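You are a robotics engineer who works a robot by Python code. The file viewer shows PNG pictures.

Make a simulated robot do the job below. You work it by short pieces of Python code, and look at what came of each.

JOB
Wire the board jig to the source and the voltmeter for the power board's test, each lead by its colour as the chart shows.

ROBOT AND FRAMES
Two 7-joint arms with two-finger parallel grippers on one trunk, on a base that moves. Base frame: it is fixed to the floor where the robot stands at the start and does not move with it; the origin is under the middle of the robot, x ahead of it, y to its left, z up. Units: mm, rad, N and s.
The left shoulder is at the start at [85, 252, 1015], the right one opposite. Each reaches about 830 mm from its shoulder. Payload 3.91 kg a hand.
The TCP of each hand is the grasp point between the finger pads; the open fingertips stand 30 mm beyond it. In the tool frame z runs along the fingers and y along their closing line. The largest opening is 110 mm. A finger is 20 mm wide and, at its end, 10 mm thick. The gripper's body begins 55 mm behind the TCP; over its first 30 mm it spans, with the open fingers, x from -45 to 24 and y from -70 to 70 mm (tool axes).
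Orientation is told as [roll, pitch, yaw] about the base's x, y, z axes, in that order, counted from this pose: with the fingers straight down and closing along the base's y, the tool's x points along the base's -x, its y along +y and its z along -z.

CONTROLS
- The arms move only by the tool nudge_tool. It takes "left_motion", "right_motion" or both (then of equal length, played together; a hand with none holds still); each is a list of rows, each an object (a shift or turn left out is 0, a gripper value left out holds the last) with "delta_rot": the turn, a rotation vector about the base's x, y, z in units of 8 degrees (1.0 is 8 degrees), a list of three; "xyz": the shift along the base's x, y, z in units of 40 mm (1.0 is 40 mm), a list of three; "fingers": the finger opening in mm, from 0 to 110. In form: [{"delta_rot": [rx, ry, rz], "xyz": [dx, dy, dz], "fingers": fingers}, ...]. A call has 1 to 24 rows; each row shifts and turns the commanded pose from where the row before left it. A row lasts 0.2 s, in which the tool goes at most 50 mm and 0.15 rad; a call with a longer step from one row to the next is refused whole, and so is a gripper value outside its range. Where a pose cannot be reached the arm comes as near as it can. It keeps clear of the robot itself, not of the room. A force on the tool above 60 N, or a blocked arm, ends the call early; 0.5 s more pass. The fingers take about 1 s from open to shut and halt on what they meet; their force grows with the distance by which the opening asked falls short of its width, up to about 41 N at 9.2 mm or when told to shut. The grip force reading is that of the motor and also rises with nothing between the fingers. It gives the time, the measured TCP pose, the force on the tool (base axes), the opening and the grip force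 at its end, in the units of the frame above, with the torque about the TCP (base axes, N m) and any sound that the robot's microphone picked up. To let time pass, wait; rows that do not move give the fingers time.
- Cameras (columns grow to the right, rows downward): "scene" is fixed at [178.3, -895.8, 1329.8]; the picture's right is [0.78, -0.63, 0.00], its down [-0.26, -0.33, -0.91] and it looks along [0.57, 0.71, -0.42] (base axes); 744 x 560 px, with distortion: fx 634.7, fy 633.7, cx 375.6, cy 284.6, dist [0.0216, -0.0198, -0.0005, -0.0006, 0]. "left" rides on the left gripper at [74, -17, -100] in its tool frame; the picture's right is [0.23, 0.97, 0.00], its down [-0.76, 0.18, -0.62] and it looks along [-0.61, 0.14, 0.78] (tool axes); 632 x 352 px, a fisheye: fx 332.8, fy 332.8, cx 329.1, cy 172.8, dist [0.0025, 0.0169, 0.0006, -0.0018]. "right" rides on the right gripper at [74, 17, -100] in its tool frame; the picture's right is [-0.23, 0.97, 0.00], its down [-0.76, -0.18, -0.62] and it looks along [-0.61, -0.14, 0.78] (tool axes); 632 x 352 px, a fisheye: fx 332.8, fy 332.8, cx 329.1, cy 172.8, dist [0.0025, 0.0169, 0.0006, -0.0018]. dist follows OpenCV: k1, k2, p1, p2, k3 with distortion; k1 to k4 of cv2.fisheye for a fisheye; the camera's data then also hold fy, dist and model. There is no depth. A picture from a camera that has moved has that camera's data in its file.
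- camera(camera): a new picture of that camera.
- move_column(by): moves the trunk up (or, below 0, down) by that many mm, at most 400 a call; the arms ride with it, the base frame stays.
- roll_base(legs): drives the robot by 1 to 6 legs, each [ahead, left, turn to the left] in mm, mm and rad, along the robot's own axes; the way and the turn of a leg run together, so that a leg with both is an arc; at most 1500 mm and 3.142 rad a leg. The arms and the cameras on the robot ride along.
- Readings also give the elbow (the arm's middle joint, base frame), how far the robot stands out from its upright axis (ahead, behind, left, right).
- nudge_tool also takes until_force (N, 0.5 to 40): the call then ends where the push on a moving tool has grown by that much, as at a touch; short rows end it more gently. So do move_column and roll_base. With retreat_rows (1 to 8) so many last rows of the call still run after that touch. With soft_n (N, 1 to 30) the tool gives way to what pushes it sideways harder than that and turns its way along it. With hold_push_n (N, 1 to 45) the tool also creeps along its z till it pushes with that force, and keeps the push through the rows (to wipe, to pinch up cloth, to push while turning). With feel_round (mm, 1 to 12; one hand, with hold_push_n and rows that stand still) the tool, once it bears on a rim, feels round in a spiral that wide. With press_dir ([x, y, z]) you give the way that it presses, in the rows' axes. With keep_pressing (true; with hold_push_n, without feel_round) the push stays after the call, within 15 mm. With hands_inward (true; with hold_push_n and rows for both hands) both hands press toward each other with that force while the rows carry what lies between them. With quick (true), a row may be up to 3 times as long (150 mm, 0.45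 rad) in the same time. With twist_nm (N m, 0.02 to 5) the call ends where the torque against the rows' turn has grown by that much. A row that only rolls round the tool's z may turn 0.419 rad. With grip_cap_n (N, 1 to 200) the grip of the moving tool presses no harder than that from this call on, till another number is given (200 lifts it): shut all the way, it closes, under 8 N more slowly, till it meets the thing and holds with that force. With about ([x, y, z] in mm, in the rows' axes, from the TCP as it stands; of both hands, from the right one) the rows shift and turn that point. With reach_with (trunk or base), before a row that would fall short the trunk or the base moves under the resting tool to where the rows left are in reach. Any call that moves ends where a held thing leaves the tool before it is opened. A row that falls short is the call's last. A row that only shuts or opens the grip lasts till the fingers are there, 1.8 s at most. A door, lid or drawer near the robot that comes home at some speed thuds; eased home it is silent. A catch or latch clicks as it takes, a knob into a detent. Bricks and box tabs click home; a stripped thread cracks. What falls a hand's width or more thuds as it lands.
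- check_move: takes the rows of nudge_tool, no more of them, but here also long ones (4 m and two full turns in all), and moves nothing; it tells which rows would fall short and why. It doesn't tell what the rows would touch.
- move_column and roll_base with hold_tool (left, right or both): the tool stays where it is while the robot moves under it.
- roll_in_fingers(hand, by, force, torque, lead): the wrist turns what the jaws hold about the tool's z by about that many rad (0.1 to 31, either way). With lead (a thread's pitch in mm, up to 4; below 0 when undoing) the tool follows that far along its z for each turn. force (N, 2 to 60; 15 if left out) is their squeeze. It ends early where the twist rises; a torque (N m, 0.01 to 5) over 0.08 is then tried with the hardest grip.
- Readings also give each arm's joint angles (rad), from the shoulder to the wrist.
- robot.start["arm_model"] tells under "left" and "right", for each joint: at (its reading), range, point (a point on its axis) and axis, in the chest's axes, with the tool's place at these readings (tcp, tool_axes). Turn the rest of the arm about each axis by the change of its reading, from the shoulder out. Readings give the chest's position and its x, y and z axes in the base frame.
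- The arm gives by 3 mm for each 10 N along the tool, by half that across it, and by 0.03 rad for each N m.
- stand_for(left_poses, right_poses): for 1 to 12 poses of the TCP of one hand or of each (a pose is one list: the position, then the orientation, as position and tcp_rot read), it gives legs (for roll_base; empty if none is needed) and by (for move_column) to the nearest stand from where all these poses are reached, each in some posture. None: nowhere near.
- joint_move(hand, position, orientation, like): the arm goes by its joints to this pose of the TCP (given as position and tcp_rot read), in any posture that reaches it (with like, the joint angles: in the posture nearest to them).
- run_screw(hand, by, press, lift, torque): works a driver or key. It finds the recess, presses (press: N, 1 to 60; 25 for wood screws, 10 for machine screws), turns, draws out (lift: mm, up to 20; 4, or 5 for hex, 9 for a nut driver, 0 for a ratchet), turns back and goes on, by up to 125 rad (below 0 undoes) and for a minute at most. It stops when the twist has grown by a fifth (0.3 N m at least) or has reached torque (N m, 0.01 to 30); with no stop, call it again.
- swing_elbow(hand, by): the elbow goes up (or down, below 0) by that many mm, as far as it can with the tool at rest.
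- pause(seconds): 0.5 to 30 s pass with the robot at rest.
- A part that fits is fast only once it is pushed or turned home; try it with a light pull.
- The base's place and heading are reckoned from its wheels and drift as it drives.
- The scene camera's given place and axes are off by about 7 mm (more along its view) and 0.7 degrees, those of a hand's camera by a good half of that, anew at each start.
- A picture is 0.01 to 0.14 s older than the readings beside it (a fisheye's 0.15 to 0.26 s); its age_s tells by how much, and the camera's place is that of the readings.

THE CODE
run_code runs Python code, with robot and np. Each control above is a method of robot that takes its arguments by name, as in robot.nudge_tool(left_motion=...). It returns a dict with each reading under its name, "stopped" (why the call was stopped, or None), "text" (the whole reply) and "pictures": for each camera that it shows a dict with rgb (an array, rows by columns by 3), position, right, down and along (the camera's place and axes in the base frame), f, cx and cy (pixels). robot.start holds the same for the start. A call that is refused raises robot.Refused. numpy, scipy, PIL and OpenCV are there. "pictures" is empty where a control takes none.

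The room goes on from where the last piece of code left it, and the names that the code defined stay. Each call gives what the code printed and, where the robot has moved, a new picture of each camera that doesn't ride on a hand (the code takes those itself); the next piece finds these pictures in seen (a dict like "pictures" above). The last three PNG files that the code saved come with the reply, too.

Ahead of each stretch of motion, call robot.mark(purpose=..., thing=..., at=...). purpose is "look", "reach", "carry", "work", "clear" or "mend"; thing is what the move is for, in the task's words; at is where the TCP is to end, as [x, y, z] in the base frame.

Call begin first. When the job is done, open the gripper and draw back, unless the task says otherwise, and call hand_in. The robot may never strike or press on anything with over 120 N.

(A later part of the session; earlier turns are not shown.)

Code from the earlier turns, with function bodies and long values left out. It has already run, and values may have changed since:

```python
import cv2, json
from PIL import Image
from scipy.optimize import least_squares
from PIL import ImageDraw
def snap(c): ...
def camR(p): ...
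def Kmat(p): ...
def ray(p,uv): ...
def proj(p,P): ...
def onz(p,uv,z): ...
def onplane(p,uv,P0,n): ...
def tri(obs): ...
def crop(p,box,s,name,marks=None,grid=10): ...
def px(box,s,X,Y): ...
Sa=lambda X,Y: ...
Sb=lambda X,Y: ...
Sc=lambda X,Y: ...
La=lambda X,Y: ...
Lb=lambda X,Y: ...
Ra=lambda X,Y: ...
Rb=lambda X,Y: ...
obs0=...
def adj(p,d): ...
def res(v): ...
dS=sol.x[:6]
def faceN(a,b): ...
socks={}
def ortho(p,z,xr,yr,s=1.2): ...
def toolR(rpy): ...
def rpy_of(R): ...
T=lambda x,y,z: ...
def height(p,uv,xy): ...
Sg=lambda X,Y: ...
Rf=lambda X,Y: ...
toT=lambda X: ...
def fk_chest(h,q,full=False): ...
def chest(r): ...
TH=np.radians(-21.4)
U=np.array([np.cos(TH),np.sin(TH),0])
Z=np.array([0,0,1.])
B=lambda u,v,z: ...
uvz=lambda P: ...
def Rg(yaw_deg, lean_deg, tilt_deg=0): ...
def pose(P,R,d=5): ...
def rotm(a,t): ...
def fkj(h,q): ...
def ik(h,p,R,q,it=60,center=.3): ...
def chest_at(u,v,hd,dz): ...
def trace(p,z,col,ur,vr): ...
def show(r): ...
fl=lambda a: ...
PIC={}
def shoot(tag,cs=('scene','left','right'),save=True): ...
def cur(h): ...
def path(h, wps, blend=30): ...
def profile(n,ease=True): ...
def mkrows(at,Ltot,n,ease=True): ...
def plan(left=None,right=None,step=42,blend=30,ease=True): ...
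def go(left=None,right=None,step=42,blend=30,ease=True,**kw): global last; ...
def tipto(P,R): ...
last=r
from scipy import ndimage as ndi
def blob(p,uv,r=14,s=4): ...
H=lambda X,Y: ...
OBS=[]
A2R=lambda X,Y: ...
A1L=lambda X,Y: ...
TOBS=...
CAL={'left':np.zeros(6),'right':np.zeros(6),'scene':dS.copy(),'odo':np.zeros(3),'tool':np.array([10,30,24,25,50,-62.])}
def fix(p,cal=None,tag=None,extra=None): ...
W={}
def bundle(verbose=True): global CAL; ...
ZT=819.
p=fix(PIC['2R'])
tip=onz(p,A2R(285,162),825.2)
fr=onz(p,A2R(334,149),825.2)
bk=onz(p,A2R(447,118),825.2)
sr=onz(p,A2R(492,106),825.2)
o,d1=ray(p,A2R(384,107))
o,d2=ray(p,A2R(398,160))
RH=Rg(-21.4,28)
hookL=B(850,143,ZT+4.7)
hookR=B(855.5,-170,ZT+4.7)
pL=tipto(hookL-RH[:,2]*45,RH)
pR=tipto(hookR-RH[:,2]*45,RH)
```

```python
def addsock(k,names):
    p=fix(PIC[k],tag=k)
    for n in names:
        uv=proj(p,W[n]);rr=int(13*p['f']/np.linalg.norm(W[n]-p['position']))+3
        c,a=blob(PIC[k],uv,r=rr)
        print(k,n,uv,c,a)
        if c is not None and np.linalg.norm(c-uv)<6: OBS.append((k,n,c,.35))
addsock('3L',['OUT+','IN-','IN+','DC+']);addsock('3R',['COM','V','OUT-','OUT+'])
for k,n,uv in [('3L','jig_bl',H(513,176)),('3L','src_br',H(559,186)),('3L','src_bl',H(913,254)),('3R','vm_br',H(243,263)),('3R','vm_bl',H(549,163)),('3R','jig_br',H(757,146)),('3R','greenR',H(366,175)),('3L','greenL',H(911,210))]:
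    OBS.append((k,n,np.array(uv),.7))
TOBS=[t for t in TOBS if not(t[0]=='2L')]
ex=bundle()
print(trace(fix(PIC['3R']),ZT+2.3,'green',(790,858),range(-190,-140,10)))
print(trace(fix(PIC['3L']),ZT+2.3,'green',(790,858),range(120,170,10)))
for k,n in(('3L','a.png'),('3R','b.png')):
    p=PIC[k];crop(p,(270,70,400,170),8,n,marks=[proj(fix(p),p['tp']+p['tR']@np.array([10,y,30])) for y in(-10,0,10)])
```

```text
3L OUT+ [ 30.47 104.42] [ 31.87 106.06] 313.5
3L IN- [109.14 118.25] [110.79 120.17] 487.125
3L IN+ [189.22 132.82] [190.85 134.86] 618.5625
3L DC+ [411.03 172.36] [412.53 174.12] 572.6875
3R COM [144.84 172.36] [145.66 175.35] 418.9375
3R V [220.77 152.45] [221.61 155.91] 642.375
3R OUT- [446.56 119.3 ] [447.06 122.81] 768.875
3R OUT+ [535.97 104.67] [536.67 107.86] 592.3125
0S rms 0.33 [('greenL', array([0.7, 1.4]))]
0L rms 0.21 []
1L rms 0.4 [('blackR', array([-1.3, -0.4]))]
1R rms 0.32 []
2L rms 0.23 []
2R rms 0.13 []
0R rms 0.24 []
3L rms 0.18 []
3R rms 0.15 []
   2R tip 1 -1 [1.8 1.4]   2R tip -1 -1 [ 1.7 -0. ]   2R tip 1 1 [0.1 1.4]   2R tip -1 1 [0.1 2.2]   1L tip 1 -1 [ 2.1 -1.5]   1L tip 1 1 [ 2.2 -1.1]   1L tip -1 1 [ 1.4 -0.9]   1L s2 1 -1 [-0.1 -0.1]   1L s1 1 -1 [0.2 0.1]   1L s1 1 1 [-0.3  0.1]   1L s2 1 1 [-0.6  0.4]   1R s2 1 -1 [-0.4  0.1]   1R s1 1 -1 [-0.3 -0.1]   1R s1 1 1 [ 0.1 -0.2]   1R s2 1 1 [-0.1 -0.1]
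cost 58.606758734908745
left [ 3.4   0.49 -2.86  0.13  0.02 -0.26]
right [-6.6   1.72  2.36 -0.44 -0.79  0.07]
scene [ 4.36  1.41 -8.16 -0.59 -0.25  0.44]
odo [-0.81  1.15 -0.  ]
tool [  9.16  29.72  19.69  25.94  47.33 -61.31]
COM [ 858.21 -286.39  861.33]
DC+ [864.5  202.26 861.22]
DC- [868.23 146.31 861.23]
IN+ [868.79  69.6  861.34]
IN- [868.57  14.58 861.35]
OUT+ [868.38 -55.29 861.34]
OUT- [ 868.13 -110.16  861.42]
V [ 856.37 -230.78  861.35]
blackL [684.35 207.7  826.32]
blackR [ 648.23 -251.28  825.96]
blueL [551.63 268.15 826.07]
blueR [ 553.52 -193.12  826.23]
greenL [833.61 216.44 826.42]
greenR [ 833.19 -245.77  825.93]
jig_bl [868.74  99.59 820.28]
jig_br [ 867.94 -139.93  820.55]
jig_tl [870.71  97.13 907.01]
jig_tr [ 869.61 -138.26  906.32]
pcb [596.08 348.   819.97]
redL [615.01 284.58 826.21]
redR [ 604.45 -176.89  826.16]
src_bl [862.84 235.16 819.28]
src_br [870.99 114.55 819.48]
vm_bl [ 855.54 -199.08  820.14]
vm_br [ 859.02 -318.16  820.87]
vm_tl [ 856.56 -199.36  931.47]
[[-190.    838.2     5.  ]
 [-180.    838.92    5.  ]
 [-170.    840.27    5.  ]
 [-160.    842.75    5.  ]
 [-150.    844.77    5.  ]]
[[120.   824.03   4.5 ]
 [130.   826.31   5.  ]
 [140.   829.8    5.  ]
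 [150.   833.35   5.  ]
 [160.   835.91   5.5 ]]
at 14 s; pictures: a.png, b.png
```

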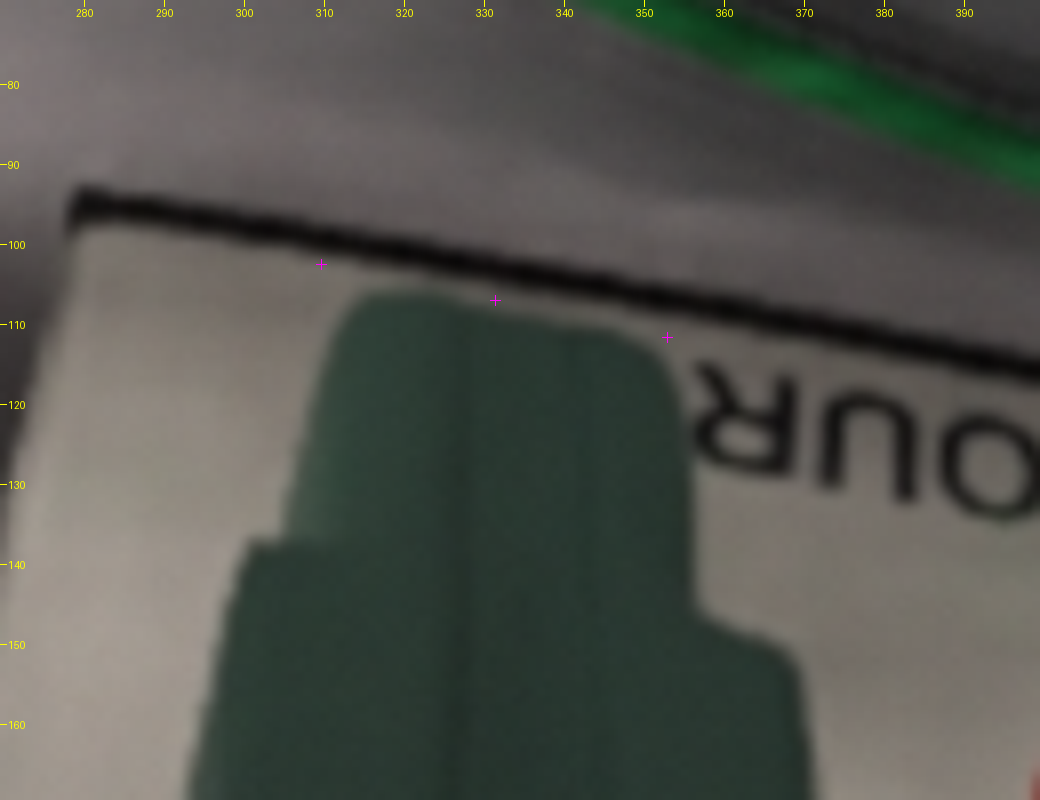

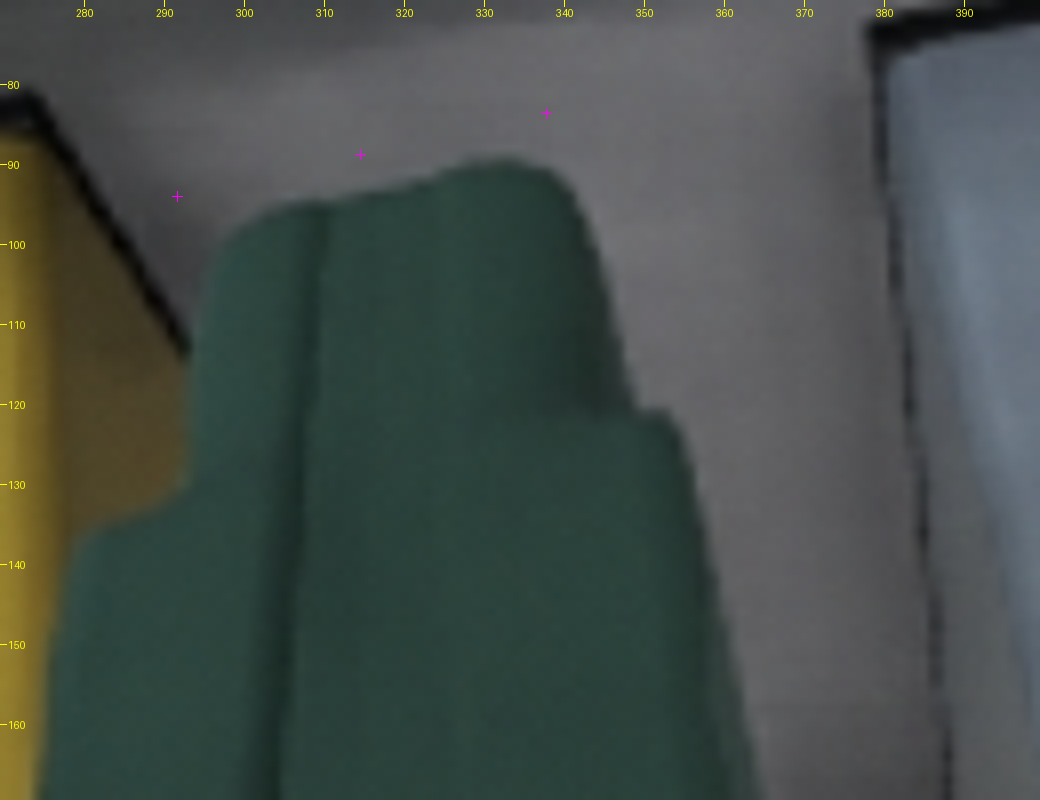

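```python
ZT=820.
hookL=B(850,143,ZT+4.7);hookR=B(856.5,-170,ZT+4.7)
e=RH[:,2]*2.5
r=go(left=[(tipto(hookL+e,RH),RH)],right=[(tipto(hookR+e,RH),RH)],step=8,until_force=3)
print(r['text'])
def low(h):
    p,R=cur(h);return min((p+R@np.array([x,y,30]))[2] for x in(-10,10) for y in (-last[h+'_finger_gap']/2-10,last[h+'_finger_gap']/2+10))
print(low('left'),low('right'))
shoot('4',('left','right'))
```

```text
left uvz [833.9 144.1 850.8] rpy [ -0.3 -28.3 -21.3] F [ 0.  -0.3  0.3] gap 0.0 gf 31.9 q [1.859, 0.55, -1.808, 1.555, -2.176, 1.051, -1.895]
right uvz [ 840.8 -169.2  852.5] rpy [ -0.1 -28.2 -21.5] F [-0.6 -0.6 -0.3] gap 0.0 gf 32.0 q [1.859, 0.496, -1.805, 1.501, -2.159, 1.052, -1.911]
t 16.8 stopped stopped in row 8 (left hand): the force on the tool changed by as much as was asked; the commanded pose now lies on the row's line, as far along as the tool got {"left joints allow a turn about the tool's z of": [1.396, -5.585], "right joints allow a turn about the tool's z of": [5.585, -1.222], 'stopped in row 8 (left hand)': "the force on the tool changed by as much as was asked; the commanded pose now lies on the row's line, as far along as the tool got"}
t: 16.8
left_position: [829.0, -170.1, 850.8]
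left_tcp_rot: [-0.005, -0.494, -0.372]
left_force: [-0.1, -0.3, 0.3]
left_ft_torque: [0.02, 0.02, -0.02]
left_finger_gap: 0.0
left_finger_force: 31.9
left_joint angles: [1.859, 0.55, -1.808, 1.555, -2.176, 1.051, -1.895]
left_elbow: [672.9, 147.8, 1113.6]
right_position: [721.1, -464.3, 852.5]
right_tcp_rot: [-0.001, -0.492, -0.375]
right_force: [-0.8, -0.3, -0.3]
right_ft_torque: [0.02, 0.0, 0.04]
right_finger_gap: 0.0
right_finger_force: 32.0
right_joint angles: [1.859, 0.496, -1.805, 1.501, -2.159, 1.052, -1.911]
right_elbow: [390.1, -585.5, 1116.9]
left joints allow a turn about the tool's z of: [1.396, -5.585]
right joints allow a turn about the tool's z of: [5.585, -1.222]
trunk travel left (down, up): [-424.0, 91.0]
robot x, y, heading: [195.0, -101.1, -0.376]
stands out: [647.0, 281.0, 475.0, 459.0]
chest position: [233.2, -110.4, 1171.8]
chest axes: [[0.8474, -0.3369, -0.4102], [0.3695, 0.9292, 0.0], [0.3812, -0.1516, 0.912]]
stopped in row 8 (left hand): the force on the tool changed by as much as was asked; the commanded pose now lies on the row's line, as far along as the tool got
819.6014946892651 821.3256079253983
at 17 s; pictures: scene, left.png, right.png
```

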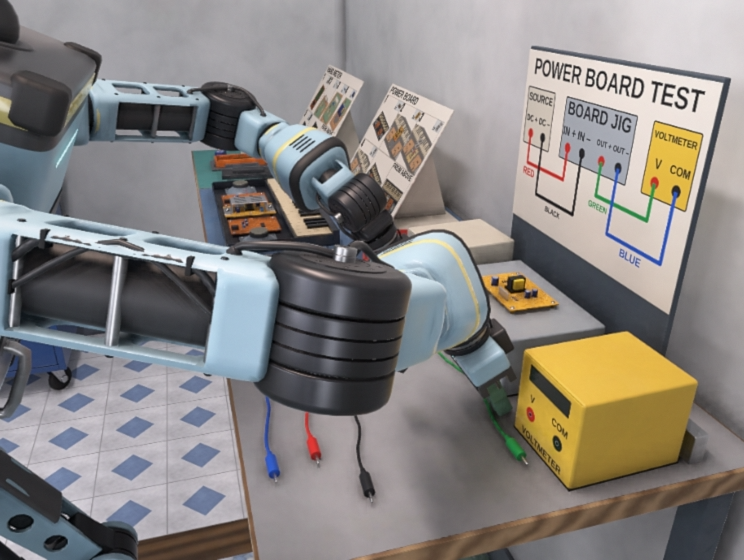

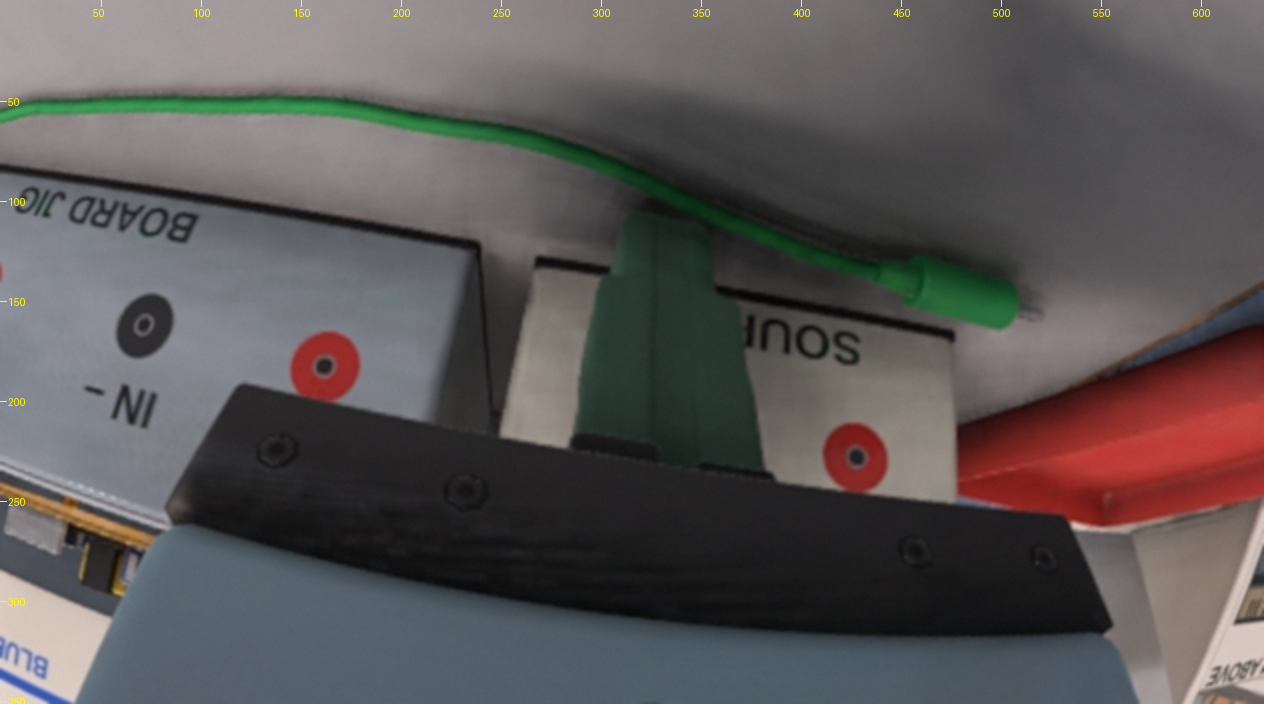

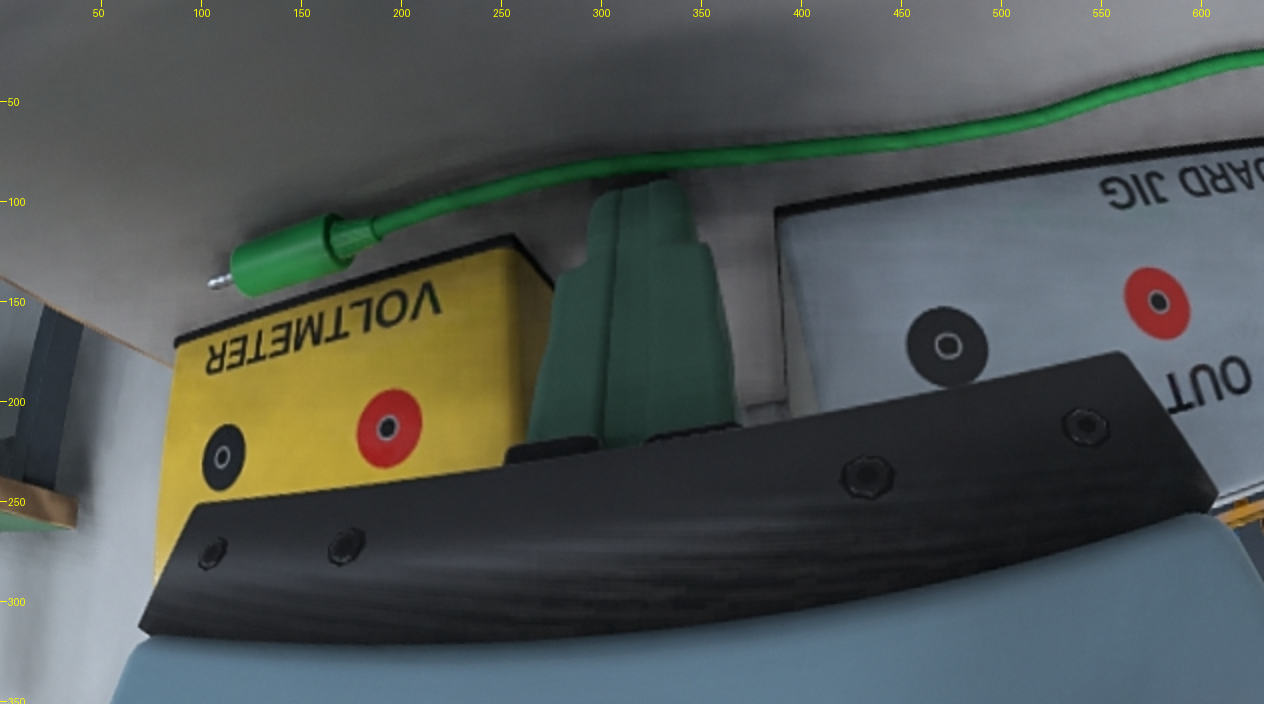

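```python
ZT=819.6
addsock('4L',['IN-']);addsock('4R',['COM','V','OUT+'])
OBS+=[('4L','IN+',np.array(H(324,366)),.5),('4L','DC+',np.array(H(856,457)),.5),('4R','OUT-',np.array(H(948,345)),.5)]
for k,n,uv in [('4L','jig_bl',H(481,241)),('4L','src_br',H(535,255)),('4L','src_bl',H(955,330)),('4R','vm_br',H(173,339)),('4R','vm_bl',H(515,233)),('4R','jig_br',H(774,207))]:
    OBS.append((k,n,np.array(uv),.8))
pl,_=cur('left');pr,_=cur('right')
robot.mark(purpose='work',thing='green lead',at=fl(pl-95*U))
r=go(left=[(pl-4*U+.4*Z,RH),(pl-95*U+.4*Z,RH)],right=[(pr-4*U-1.2*Z,RH),(pr-95*U-1.2*Z,RH)],step=12,blend=2)
print(low('left'),low('right'))
shoot('5',('left','right'))
```

```text
4L IN- [ 70.33 162.38] [ 71.98 162.5 ] 677.0
4R COM [109.03 230.21] [111.51 228.3 ] 541.9375
4R V [191.44 216.02] [194.29 213.72] 974.875
4R OUT+ [577.81 153.27] [578.12 151.23] 879.4375
left uvz [740.6 143.4 850.3] rpy [  0.5 -27.8 -21.6] F [-0.2 -0.7  0.1] gap 0.0 gf 31.4 q [1.843, 0.679, -1.836, 1.944, -2.328, 1.21, -1.655]
right uvz [ 746.9 -169.8  850.7] rpy [  0.1 -28.3 -21.5] F [ 3.2 -0.5  4.1] gap 0.0 gf 31.7 q [1.843, 0.635, -1.831, 1.901, -2.32, 1.196, -1.658]
t 19.2 stopped None {"left joints allow a turn about the tool's z of": [1.745, -5.411], "right joints allow a turn about the tool's z of": [5.411, -1.745]}
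819.0277439746706 819.527630477652
at 20 s; pictures: scene, left.png, right.png
```

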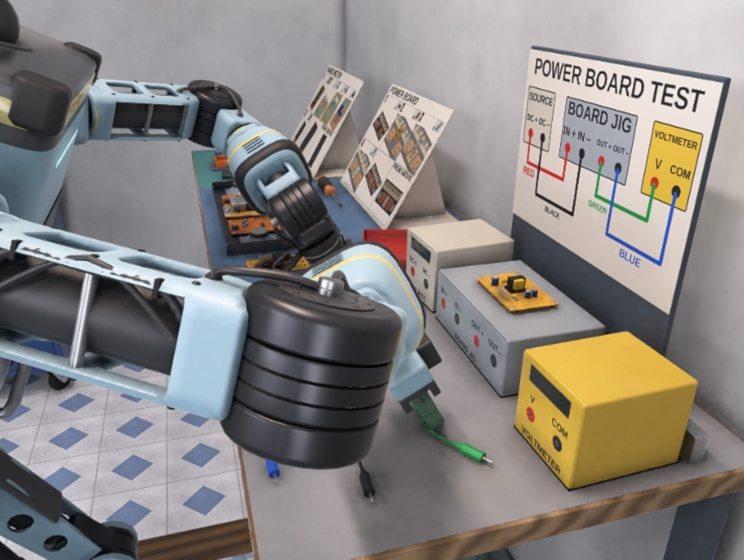

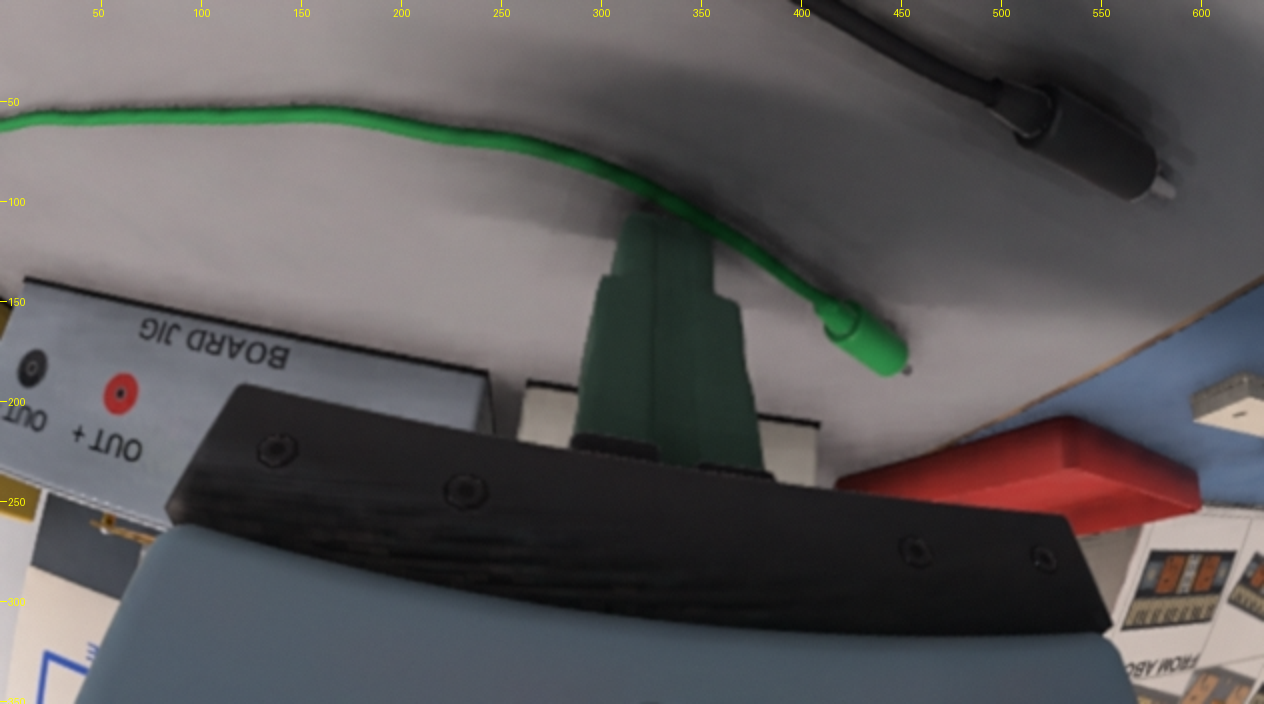

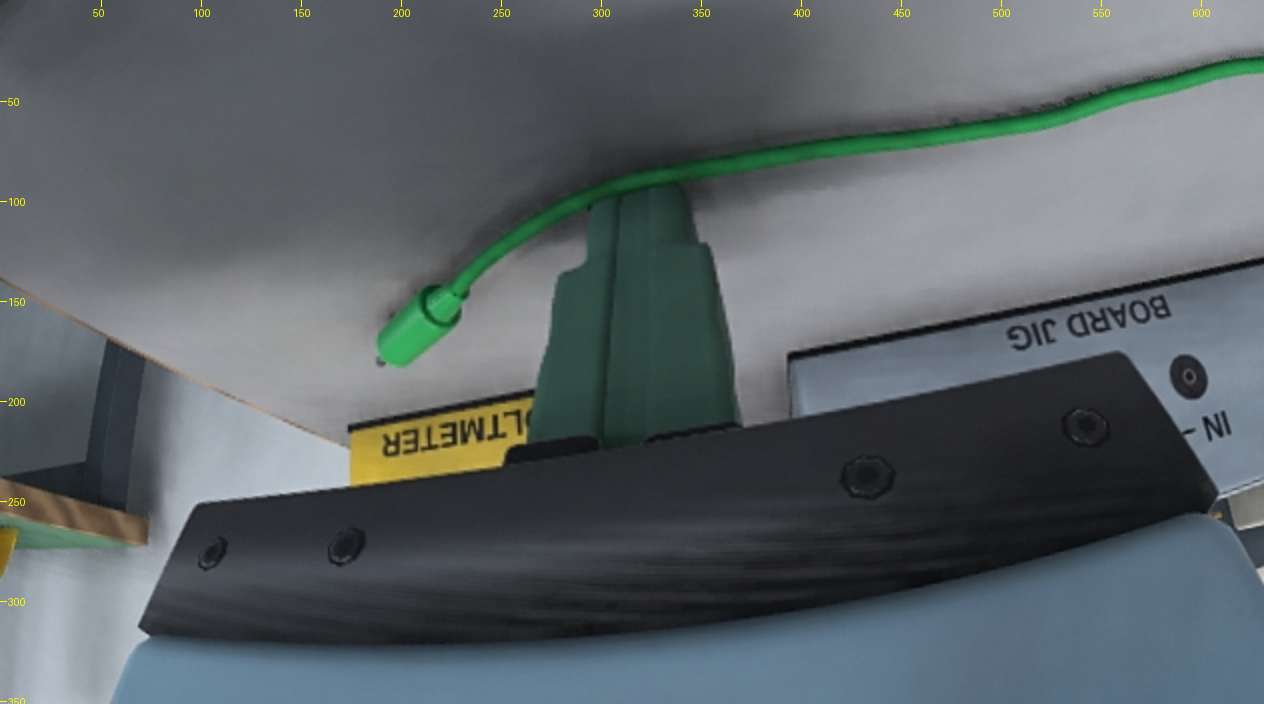

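```python
from scipy.optimize import minimize
addsock('5L',['OUT-','OUT+']);addsock('5R',['IN-'])
ex=bundle(False)
ang=np.linspace(0,2*np.pi,32,endpoint=False)
def ring(C,d,s,r):
    a=np.cross(d,Z);a/=np.linalg.norm(a);b=np.cross(a,d)
    return C+d*s+r*(np.outer(np.cos(ang),a)+np.outer(np.sin(ang),b))
def parts(C,d): return [np.r_[ring(C,d,14,6),ring(C,d,-14,6)],np.r_[ring(C,d,-14,4),ring(C,d,-25,3.1)]]
def pinpart(C,d): return np.r_[ring(C,d,14,2),ring(C,d,27,2)]
def dirv(yaw,pitch=0): return np.array([np.cos(yaw)*np.cos(pitch),np.sin(yaw)*np.cos(pitch),np.sin(pitch)])
def score(a,col):
    a=a.astype(np.float32);s=a.sum(-1)+30
    if col=='green': return (a[...,1]-(a[...,0]+a[...,2])/2)
    if col=='red': return (a[...,0]-(a[...,1]+a[...,2])/2)
    if col=='blue': return (a[...,2]-(a[...,0]+a[...,1])/2)
    return -a.mean(-1)
def drawplug(p,C,d,name,r=None,s=None,extra=()):
    uv=proj(p,C);r=r or int(45*p['f']/np.linalg.norm(C-p['position']));s=s or max(int(350/r),2)
    box=(int(uv[0])-r,int(uv[1])-r,int(uv[0])+r,int(uv[1])+r)
    im=crop(p,box,s,None,marks=[proj(p,x) for x in extra],grid=10 if s>4 else 20);dr=ImageDraw.Draw(im)
    for P in parts(C,d)+[pinpart(C,d)]:
        hl=cv2.convexHull(((proj(p,P)-box[:2]+.5)*s).astype(np.float32))[:,0]
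        for a,b in zip(hl,np.roll(hl,1,0)):
            n=max(int(np.linalg.norm(a-b)/5),1)
            for t in np.arange(n)/n: x=a+(b-a)*t;dr.point(tuple(x),fill=(255,255,0))
    if name: im.save(name)
    return im
def edgecost(p,col,C,d,S):
    # contrast across the body's outline
    hl=cv2.convexHull(proj(p,parts(C,d)[0]).astype(np.float32))[:,0].astype(float)
    nx=np.roll(hl,-1,0);L=np.linalg.norm(nx-hl,axis=1);cs=np.r_[0,np.cumsum(L)];t=np.linspace(0,cs[-1],160,endpoint=False)
    i=np.searchsorted(cs,t,'right')-1;P=hl[i]+(nx-hl)[i]*((t-cs[i])/L[i])[:,None];T_=((nx-hl)/L[:,None])[i];N=np.c_[T_[:,1],-T_[:,0]]
    N*=np.sign(((P-hl.mean(0))*N).sum(1))[:,None]
    g=lambda Q:ndi.map_coordinates(S,[Q[:,1],Q[:,0]],order=1,mode='nearest')
    return -(g(P-1.0*N)-g(P+1.0*N)).mean()
def fitplug(ps,col,C,yaw,z=None):
    z=z or ZT+6;x=np.array([C[0],C[1],yaw*20])
    for sg in(3,1.5,.6):
        SS=[ndi.gaussian_filter(score(p['rgb'],col),sg) for p in ps]
        f=lambda x:sum(edgecost(p,col,np.array([x[0],x[1],z]),dirv(x[2]/20),S) for p,S in zip(ps,SS))
        x=minimize(f,x,method='Nelder-Mead',options=dict(initial_simplex=x+np.r_[np.zeros((1,3)),np.eye(3)*sg*.6],xatol=.02,fatol=.002)).x
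    C=np.array([x[0],x[1],z]);print(col,'uvz',uvz(C),'yaw',np.degrees(x[2]/20).round(1),'rel bench',(np.degrees(x[2]/20-TH)).round(1))
    return C,x[2]/20
def guessplug(p,back,front):
    a=onz(p,back,ZT+6);b=onz(p,front,ZT+6);return (a+b)/2,np.arctan2(*(b-a)[1::-1])
def side(ims,name):
    Wd=sum(i.width for i in ims);Hh=max(i.height for i in ims);o=Image.new('RGB',(Wd,Hh));x=0
    for i in ims:o.paste(i,(x,0));x+=i.width
    o.save(name)
pl=fix(PIC['5L']);pr=fix(PIC['5R']);ps=fix(dict(seen['scene'],cam='scene'))
gL=fitplug([pl],'green',*guessplug(pl,H(843,319),H(890,360)))
gR=fitplug([pr],'green',*guessplug(pr,H(441,304),H(395,348)))
kL=fitplug([pl],'black',*guessplug(pl,H(1037,115),H(1140,172)))
gRs=fitplug([ps],'green',*gR)
side([drawplug(pl,gL[0],dirv(gL[1]),None),drawplug(pr,gR[0],dirv(gR[1]),None)],'a.png')
side([drawplug(pl,kL[0],dirv(kL[1]),None),drawplug(ps,gR[0],dirv(gR[1]),None)],'b.png')
for k in CAL: print(k,CAL[k])
for n in socks: print(n,uvz(W[n]))
```

```text
5L OUT- [ 15.01 183.52] [ 15.78 183.91] 206.4375
5L OUT+ [ 59.2  196.07] [ 59.98 196.51] 264.125
5R IN- [592.99 189.84] [593.81 188.07] 318.625
green uvz [775.6  210.34 825.6 ] yaw 35.2 rel bench 56.6
green uvz [ 780.45 -235.05  825.6 ] yaw -77.2 rel bench -55.8
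black uvz [683.75 209.63 825.6 ] yaw 64.3 rel bench 85.7
green uvz [ 780.81 -234.61  825.6 ] yaw -77.9 rel bench -56.5
left [ 3.31  0.57 -2.74  0.    0.   -0.  ]
right [-6.63  1.61  2.45 -0.01 -0.01  0.  ]
scene [ 4.26  1.01 -8.31 -0.01 -0.    0.01]
odo [-0.92  1.39 -0.  ]
tool [  9.16  29.74  19.93  25.79  47.05 -61.43]
DC+ [865.   203.17 860.65]
DC- [868.73 147.06 860.62]
IN+ [869.12  70.12 860.77]
IN- [868.96  15.23 860.79]
OUT+ [868.84 -54.84 860.75]
OUT- [ 868.6  -109.71  860.68]
V [ 856.79 -230.5   860.72]
COM [ 858.65 -286.17  860.68]
at 20 s; pictures: a.png, b.png
```

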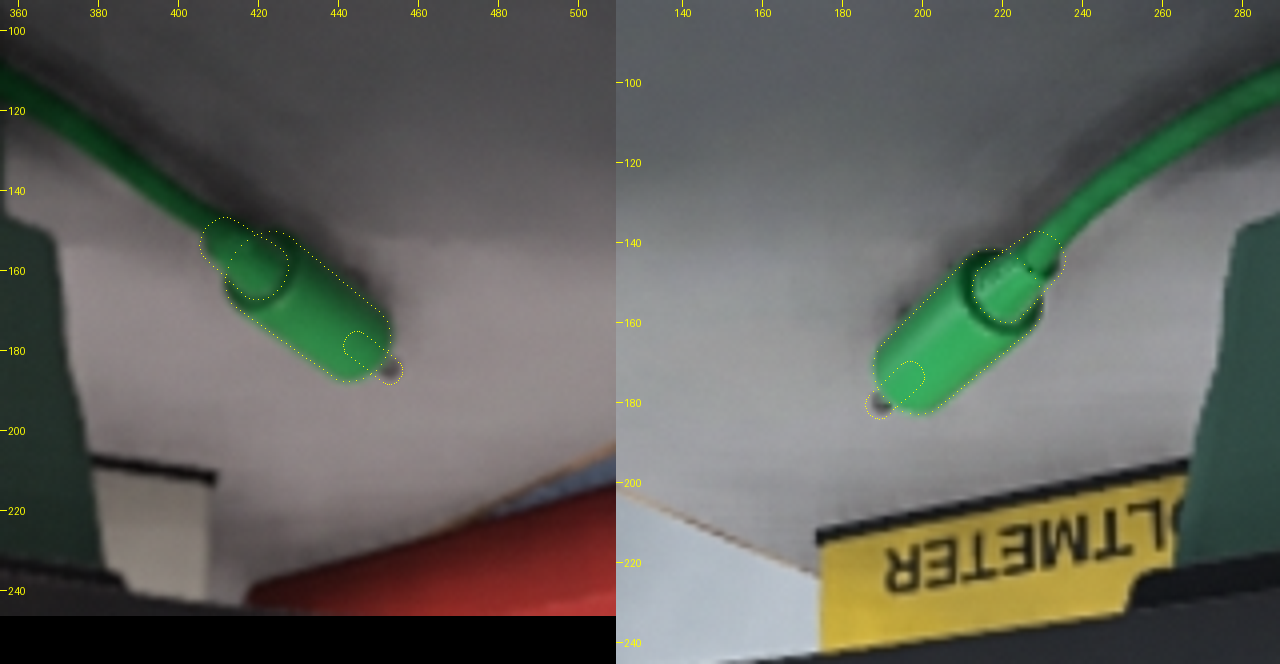

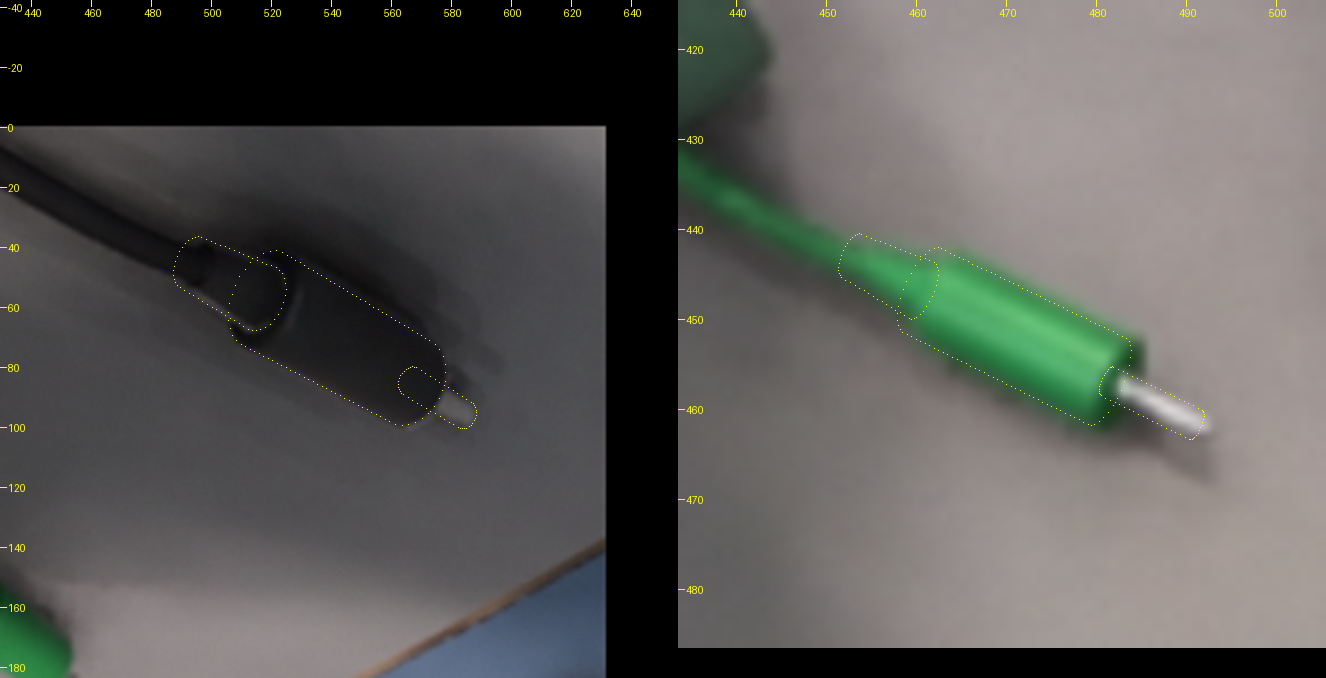

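```python
ZT=819.4;LEAN=12
def grasp_pose(C,yaw,lean=None,clear=.7,back=1.):
    lean=LEAN if lean is None else lean
    R=Rg(np.degrees(yaw),lean);zc=ZT+clear+10*np.sin(np.radians(lean))
    P=np.array([C[0],C[1],ZT+6])-back*dirv(yaw)
    tip=P+R[:,2]*((P[2]-zc)/np.cos(np.radians(lean)))
    return tipto(tip,R),R
GL=grasp_pose(*gL);GR=grasp_pose(*gR)
pl_,_=cur('left');pr_,_=cur('right')
wl=[(pl_+26*Z+3*U,RH,0),(GL[0]+28*Z,GL[1],32)];wr=[(pr_+26*Z+3*U,RH,0),(GR[0]+28*Z,GR[1],32)]
print(robot.check_move(**plan(left=wl,right=wr))['text'])
robot.mark(purpose='reach',thing='green lead plugs',at=fl(GR[0]))
r=go(left=wl,right=wr,step=36,blend=10)
print(uvz(GL[0]),uvz(GR[0]))
shoot('6',('left','right'))
```

```text
every row is in reach
left uvz [770.9 206.6 881. ] rpy [  0.1 -12.3  35.6] F [0.7 0.8 0.7] gap 31.9 gf 0.0 q [1.85, 0.644, -1.655, 1.613, -1.89, 1.496, -1.134]
right uvz [ 778.  -230.   877.7] rpy [ -0.3 -11.7 -77.2] F [-0.7  0.4  0.2] gap 31.8 gf 0.1 q [1.85, 0.592, -1.653, 1.562, -1.88, 1.491, -1.162]
t 22.5 stopped None {"left joints allow a turn about the tool's z of": [1.92, -4.538], "right joints allow a turn about the tool's z of": [4.538, -1.745]}
[771.99 204.87 851.52] [ 776.76 -229.63  851.52]
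at 22 s; pictures: scene, left.png, right.png
```

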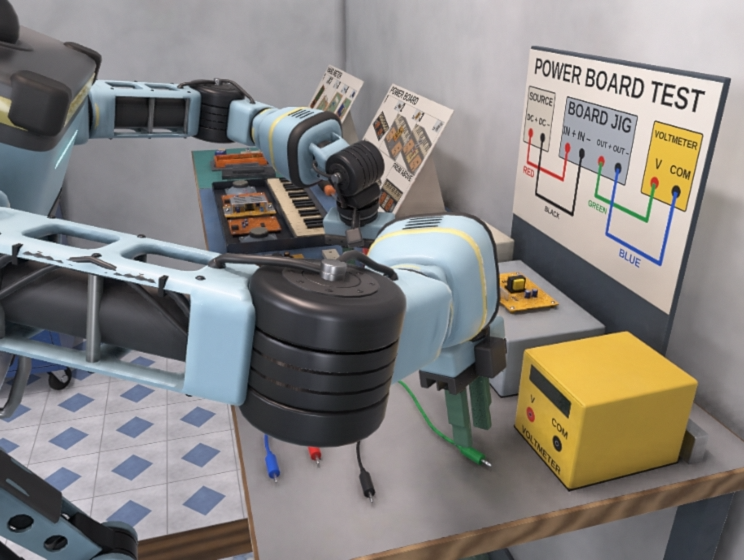

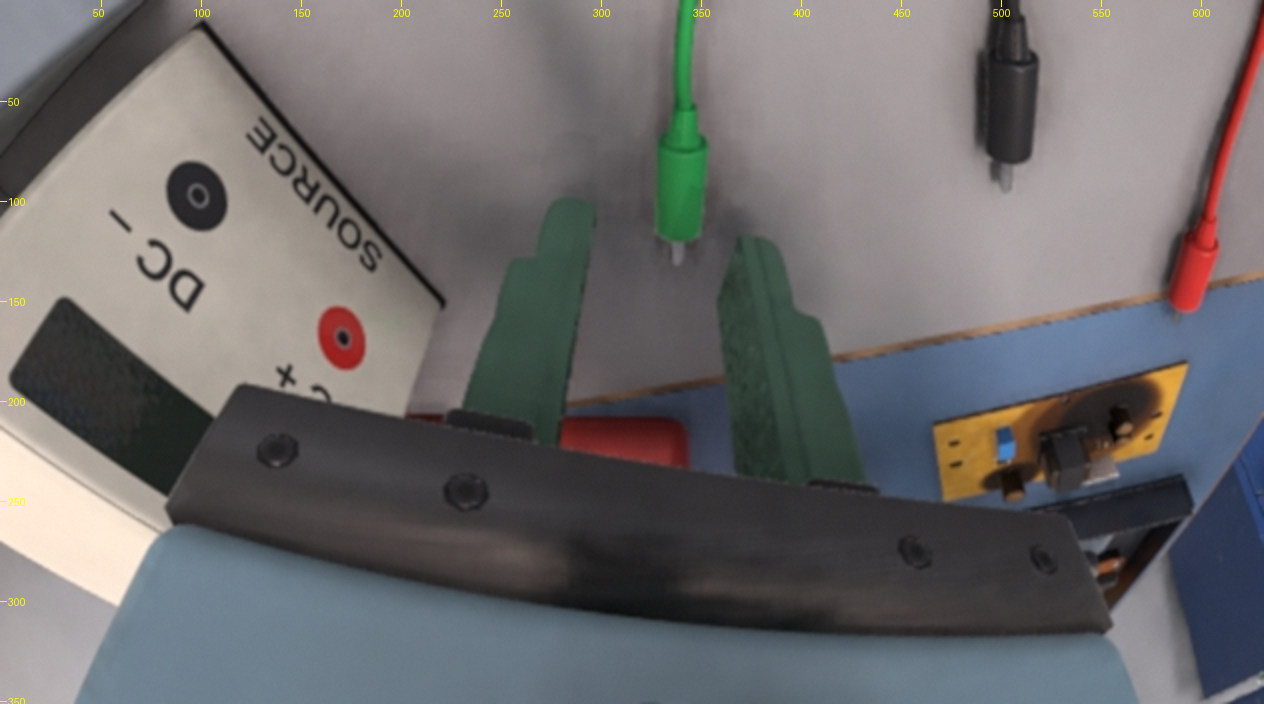

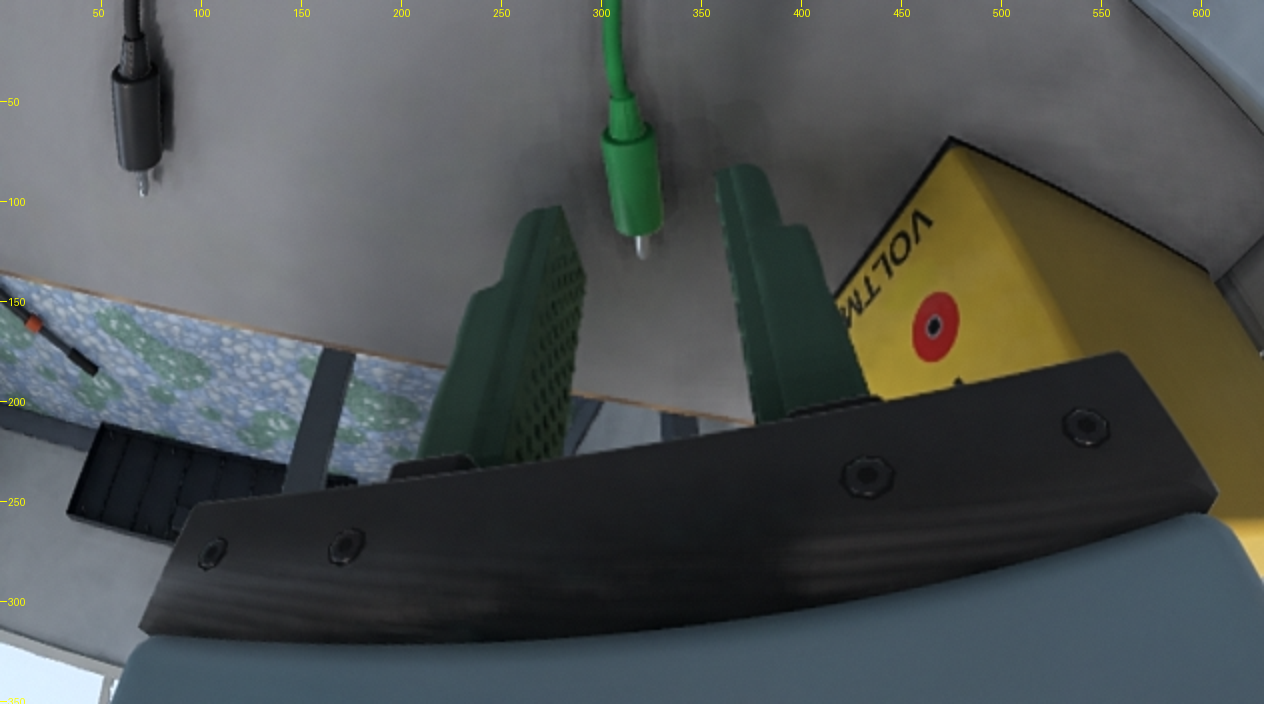

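```python
addsock('6L',['DC-','DC+']);addsock('6R',['V'])
for k,n,uv in [('6L','src_br',H(201,19)),('6L','src_bl',H(447,303)),('6R','vm_bl',H(950,135))]: OBS.append((k,n,np.array(uv),.8))
# plug centres as tie points
def tie(k,name,col,C,yaw,sig=.5):
    p=fix(PIC[k],tag=k);f=fitplug([p],col,C,yaw);OBS.append((k,name,proj(p,f[0]),sig));return f
a=tie('5L','g1L','green',*gL);a=tie('6L','g1L','green',*gL);a=tie('5R','g1R','green',*gR);a=tie('6R','g1R','green',*gR)
kL=tie('6L','blackL','black',*kL,sig=.8);kR=tie('6R','blackR','black',W['blackR'],np.radians(-113),sig=.8);rL=tie('6L','redL','red',W['redL'],np.radians(66),sig=.8)
ex=bundle()
pl=fix(PIC['6L']);pr=fix(PIC['6R'])
gL=fitplug([pl],'green',*gL);gR=fitplug([pr],'green',*gR)
side([drawplug(pl,gL[0],dirv(gL[1]),None),drawplug(pr,gR[0],dirv(gR[1]),None)],'a.png')
```

```text
6L DC- [95.16 96.13] [98.   97.68] 815.375
6L DC+ [167.28 167.55] [170.47 168.63] 566.3125
6R V [469.14 162.38] [467.41 162.99] 618.75
green uvz [776.02 210.59 825.4 ] yaw 35.4 rel bench 56.8
green uvz [769.25 212.36 825.4 ] yaw 47.3 rel bench 68.7
green uvz [ 780.81 -235.28  825.4 ] yaw -77.2 rel bench -55.8
green uvz [ 781.43 -239.83  825.4 ] yaw -85.4 rel bench -64.0
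black uvz [681.12 209.29 825.4 ] yaw 64.3 rel bench 85.7
black uvz [ 653.39 -252.21  825.4 ] yaw -129.4 rel bench -108.0
red uvz [609.32 286.49 825.4 ] yaw 68.5 rel bench 89.9
0S rms 0.39 [('greenL', array([0.9, 1.4]))]
0L rms 0.24 []
1L rms 0.5 [('blackR', array([-1.7,  0.3])), ('redL', array([-0.6, -1.2]))]
1R rms 0.31 []
2L rms 0.23 []
2R rms 0.17 []
0R rms 0.26 []
3L rms 0.25 []
3R rms 0.14 []
4L rms 0.25 []
4R rms 0.35 []
5L rms 0.3 []
5R rms 0.56 []
6L rms 0.45 [('redL', array([-1.2,  0.2]))]
6R rms 1.24 [('blackR', array([-3.3, -0.3]))]
   2R tip 1 -1 [3.3 1.2]   2R tip -1 -1 [ 3.1 -0.1]   2R tip 1 1 [0.  1.8]   2R tip -1 1 [0.  2.7]   1L tip 1 -1 [ 2.1 -1.2]   1L tip 1 1 [ 1. -1.]   1L tip -1 1 [ 0.3 -0.7]   1L s2 1 -1 [-0.2 -0.1]   1L s1 1 -1 [0.3 0.2]   1L s1 1 1 [-0.1  0.3]   1L s2 1 1 [-0.4  0.5]   1R s2 1 -1 [-0.3 -0.1]   1R s1 1 -1 [-0.2 -0.3]   1R s1 1 1 [ 0.2 -0.3]   1R s2 1 1 [-0.2 -0.1]
cost 105.3722040020339
left [ 3.78  0.66 -4.44  0.13  0.12 -0.28]
right [-5.97  1.48  0.66 -0.42 -0.77  0.03]
scene [ 5.03 -0.59 -9.22 -0.53 -0.33  0.65]
odo [-2.09 -0.78 -0.  ]
tool [  9.25  28.95  20.81  25.65  46.79 -63.34]
COM [ 857.89 -286.49  861.86]
DC+ [863.13 202.88 861.83]
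DC- [867.19 147.07 861.82]
IN+ [867.74  70.14 861.89]
IN- [867.78  15.16 861.91]
OUT+ [867.65 -54.81 861.88]
OUT- [ 867.52 -109.7   861.81]
V [ 855.95 -230.65  861.83]
blackL [681.98 207.26 827.13]
blackR [ 649.   -252.25  825.93]
blueL [549.75 267.92 826.6 ]
blueR [ 553.22 -194.36  826.75]
g1L [768.38 208.05 829.75]
g1R [ 780.34 -238.09  827.02]
greenL [832.35 217.08 827.01]
greenR [ 832.69 -245.82  826.4 ]
jig_bl [867.72 100.27 820.51]
jig_br [ 867.47 -139.61  820.51]
jig_tl [869.63  97.76 907.68]
jig_tr [ 869.12 -137.96  906.82]
pcb [594.01 348.1  820.36]
redL [611.95 283.29 827.27]
redR [ 604.1  -177.9   826.69]
src_bl [861.15 235.34 820.09]
src_br [870.01 114.99 820.07]
vm_bl [ 855.09 -198.86  820.45]
vm_br [ 858.55 -318.32  821.3 ]
vm_tl [ 856.16 -199.3   931.86]
green uvz [769.12 212.57 825.4 ] yaw 47.3 rel bench 68.7
green uvz [ 781.13 -240.24  825.4 ] yaw -85.4 rel bench -64.0
at 22 s; pictures: a.png
```

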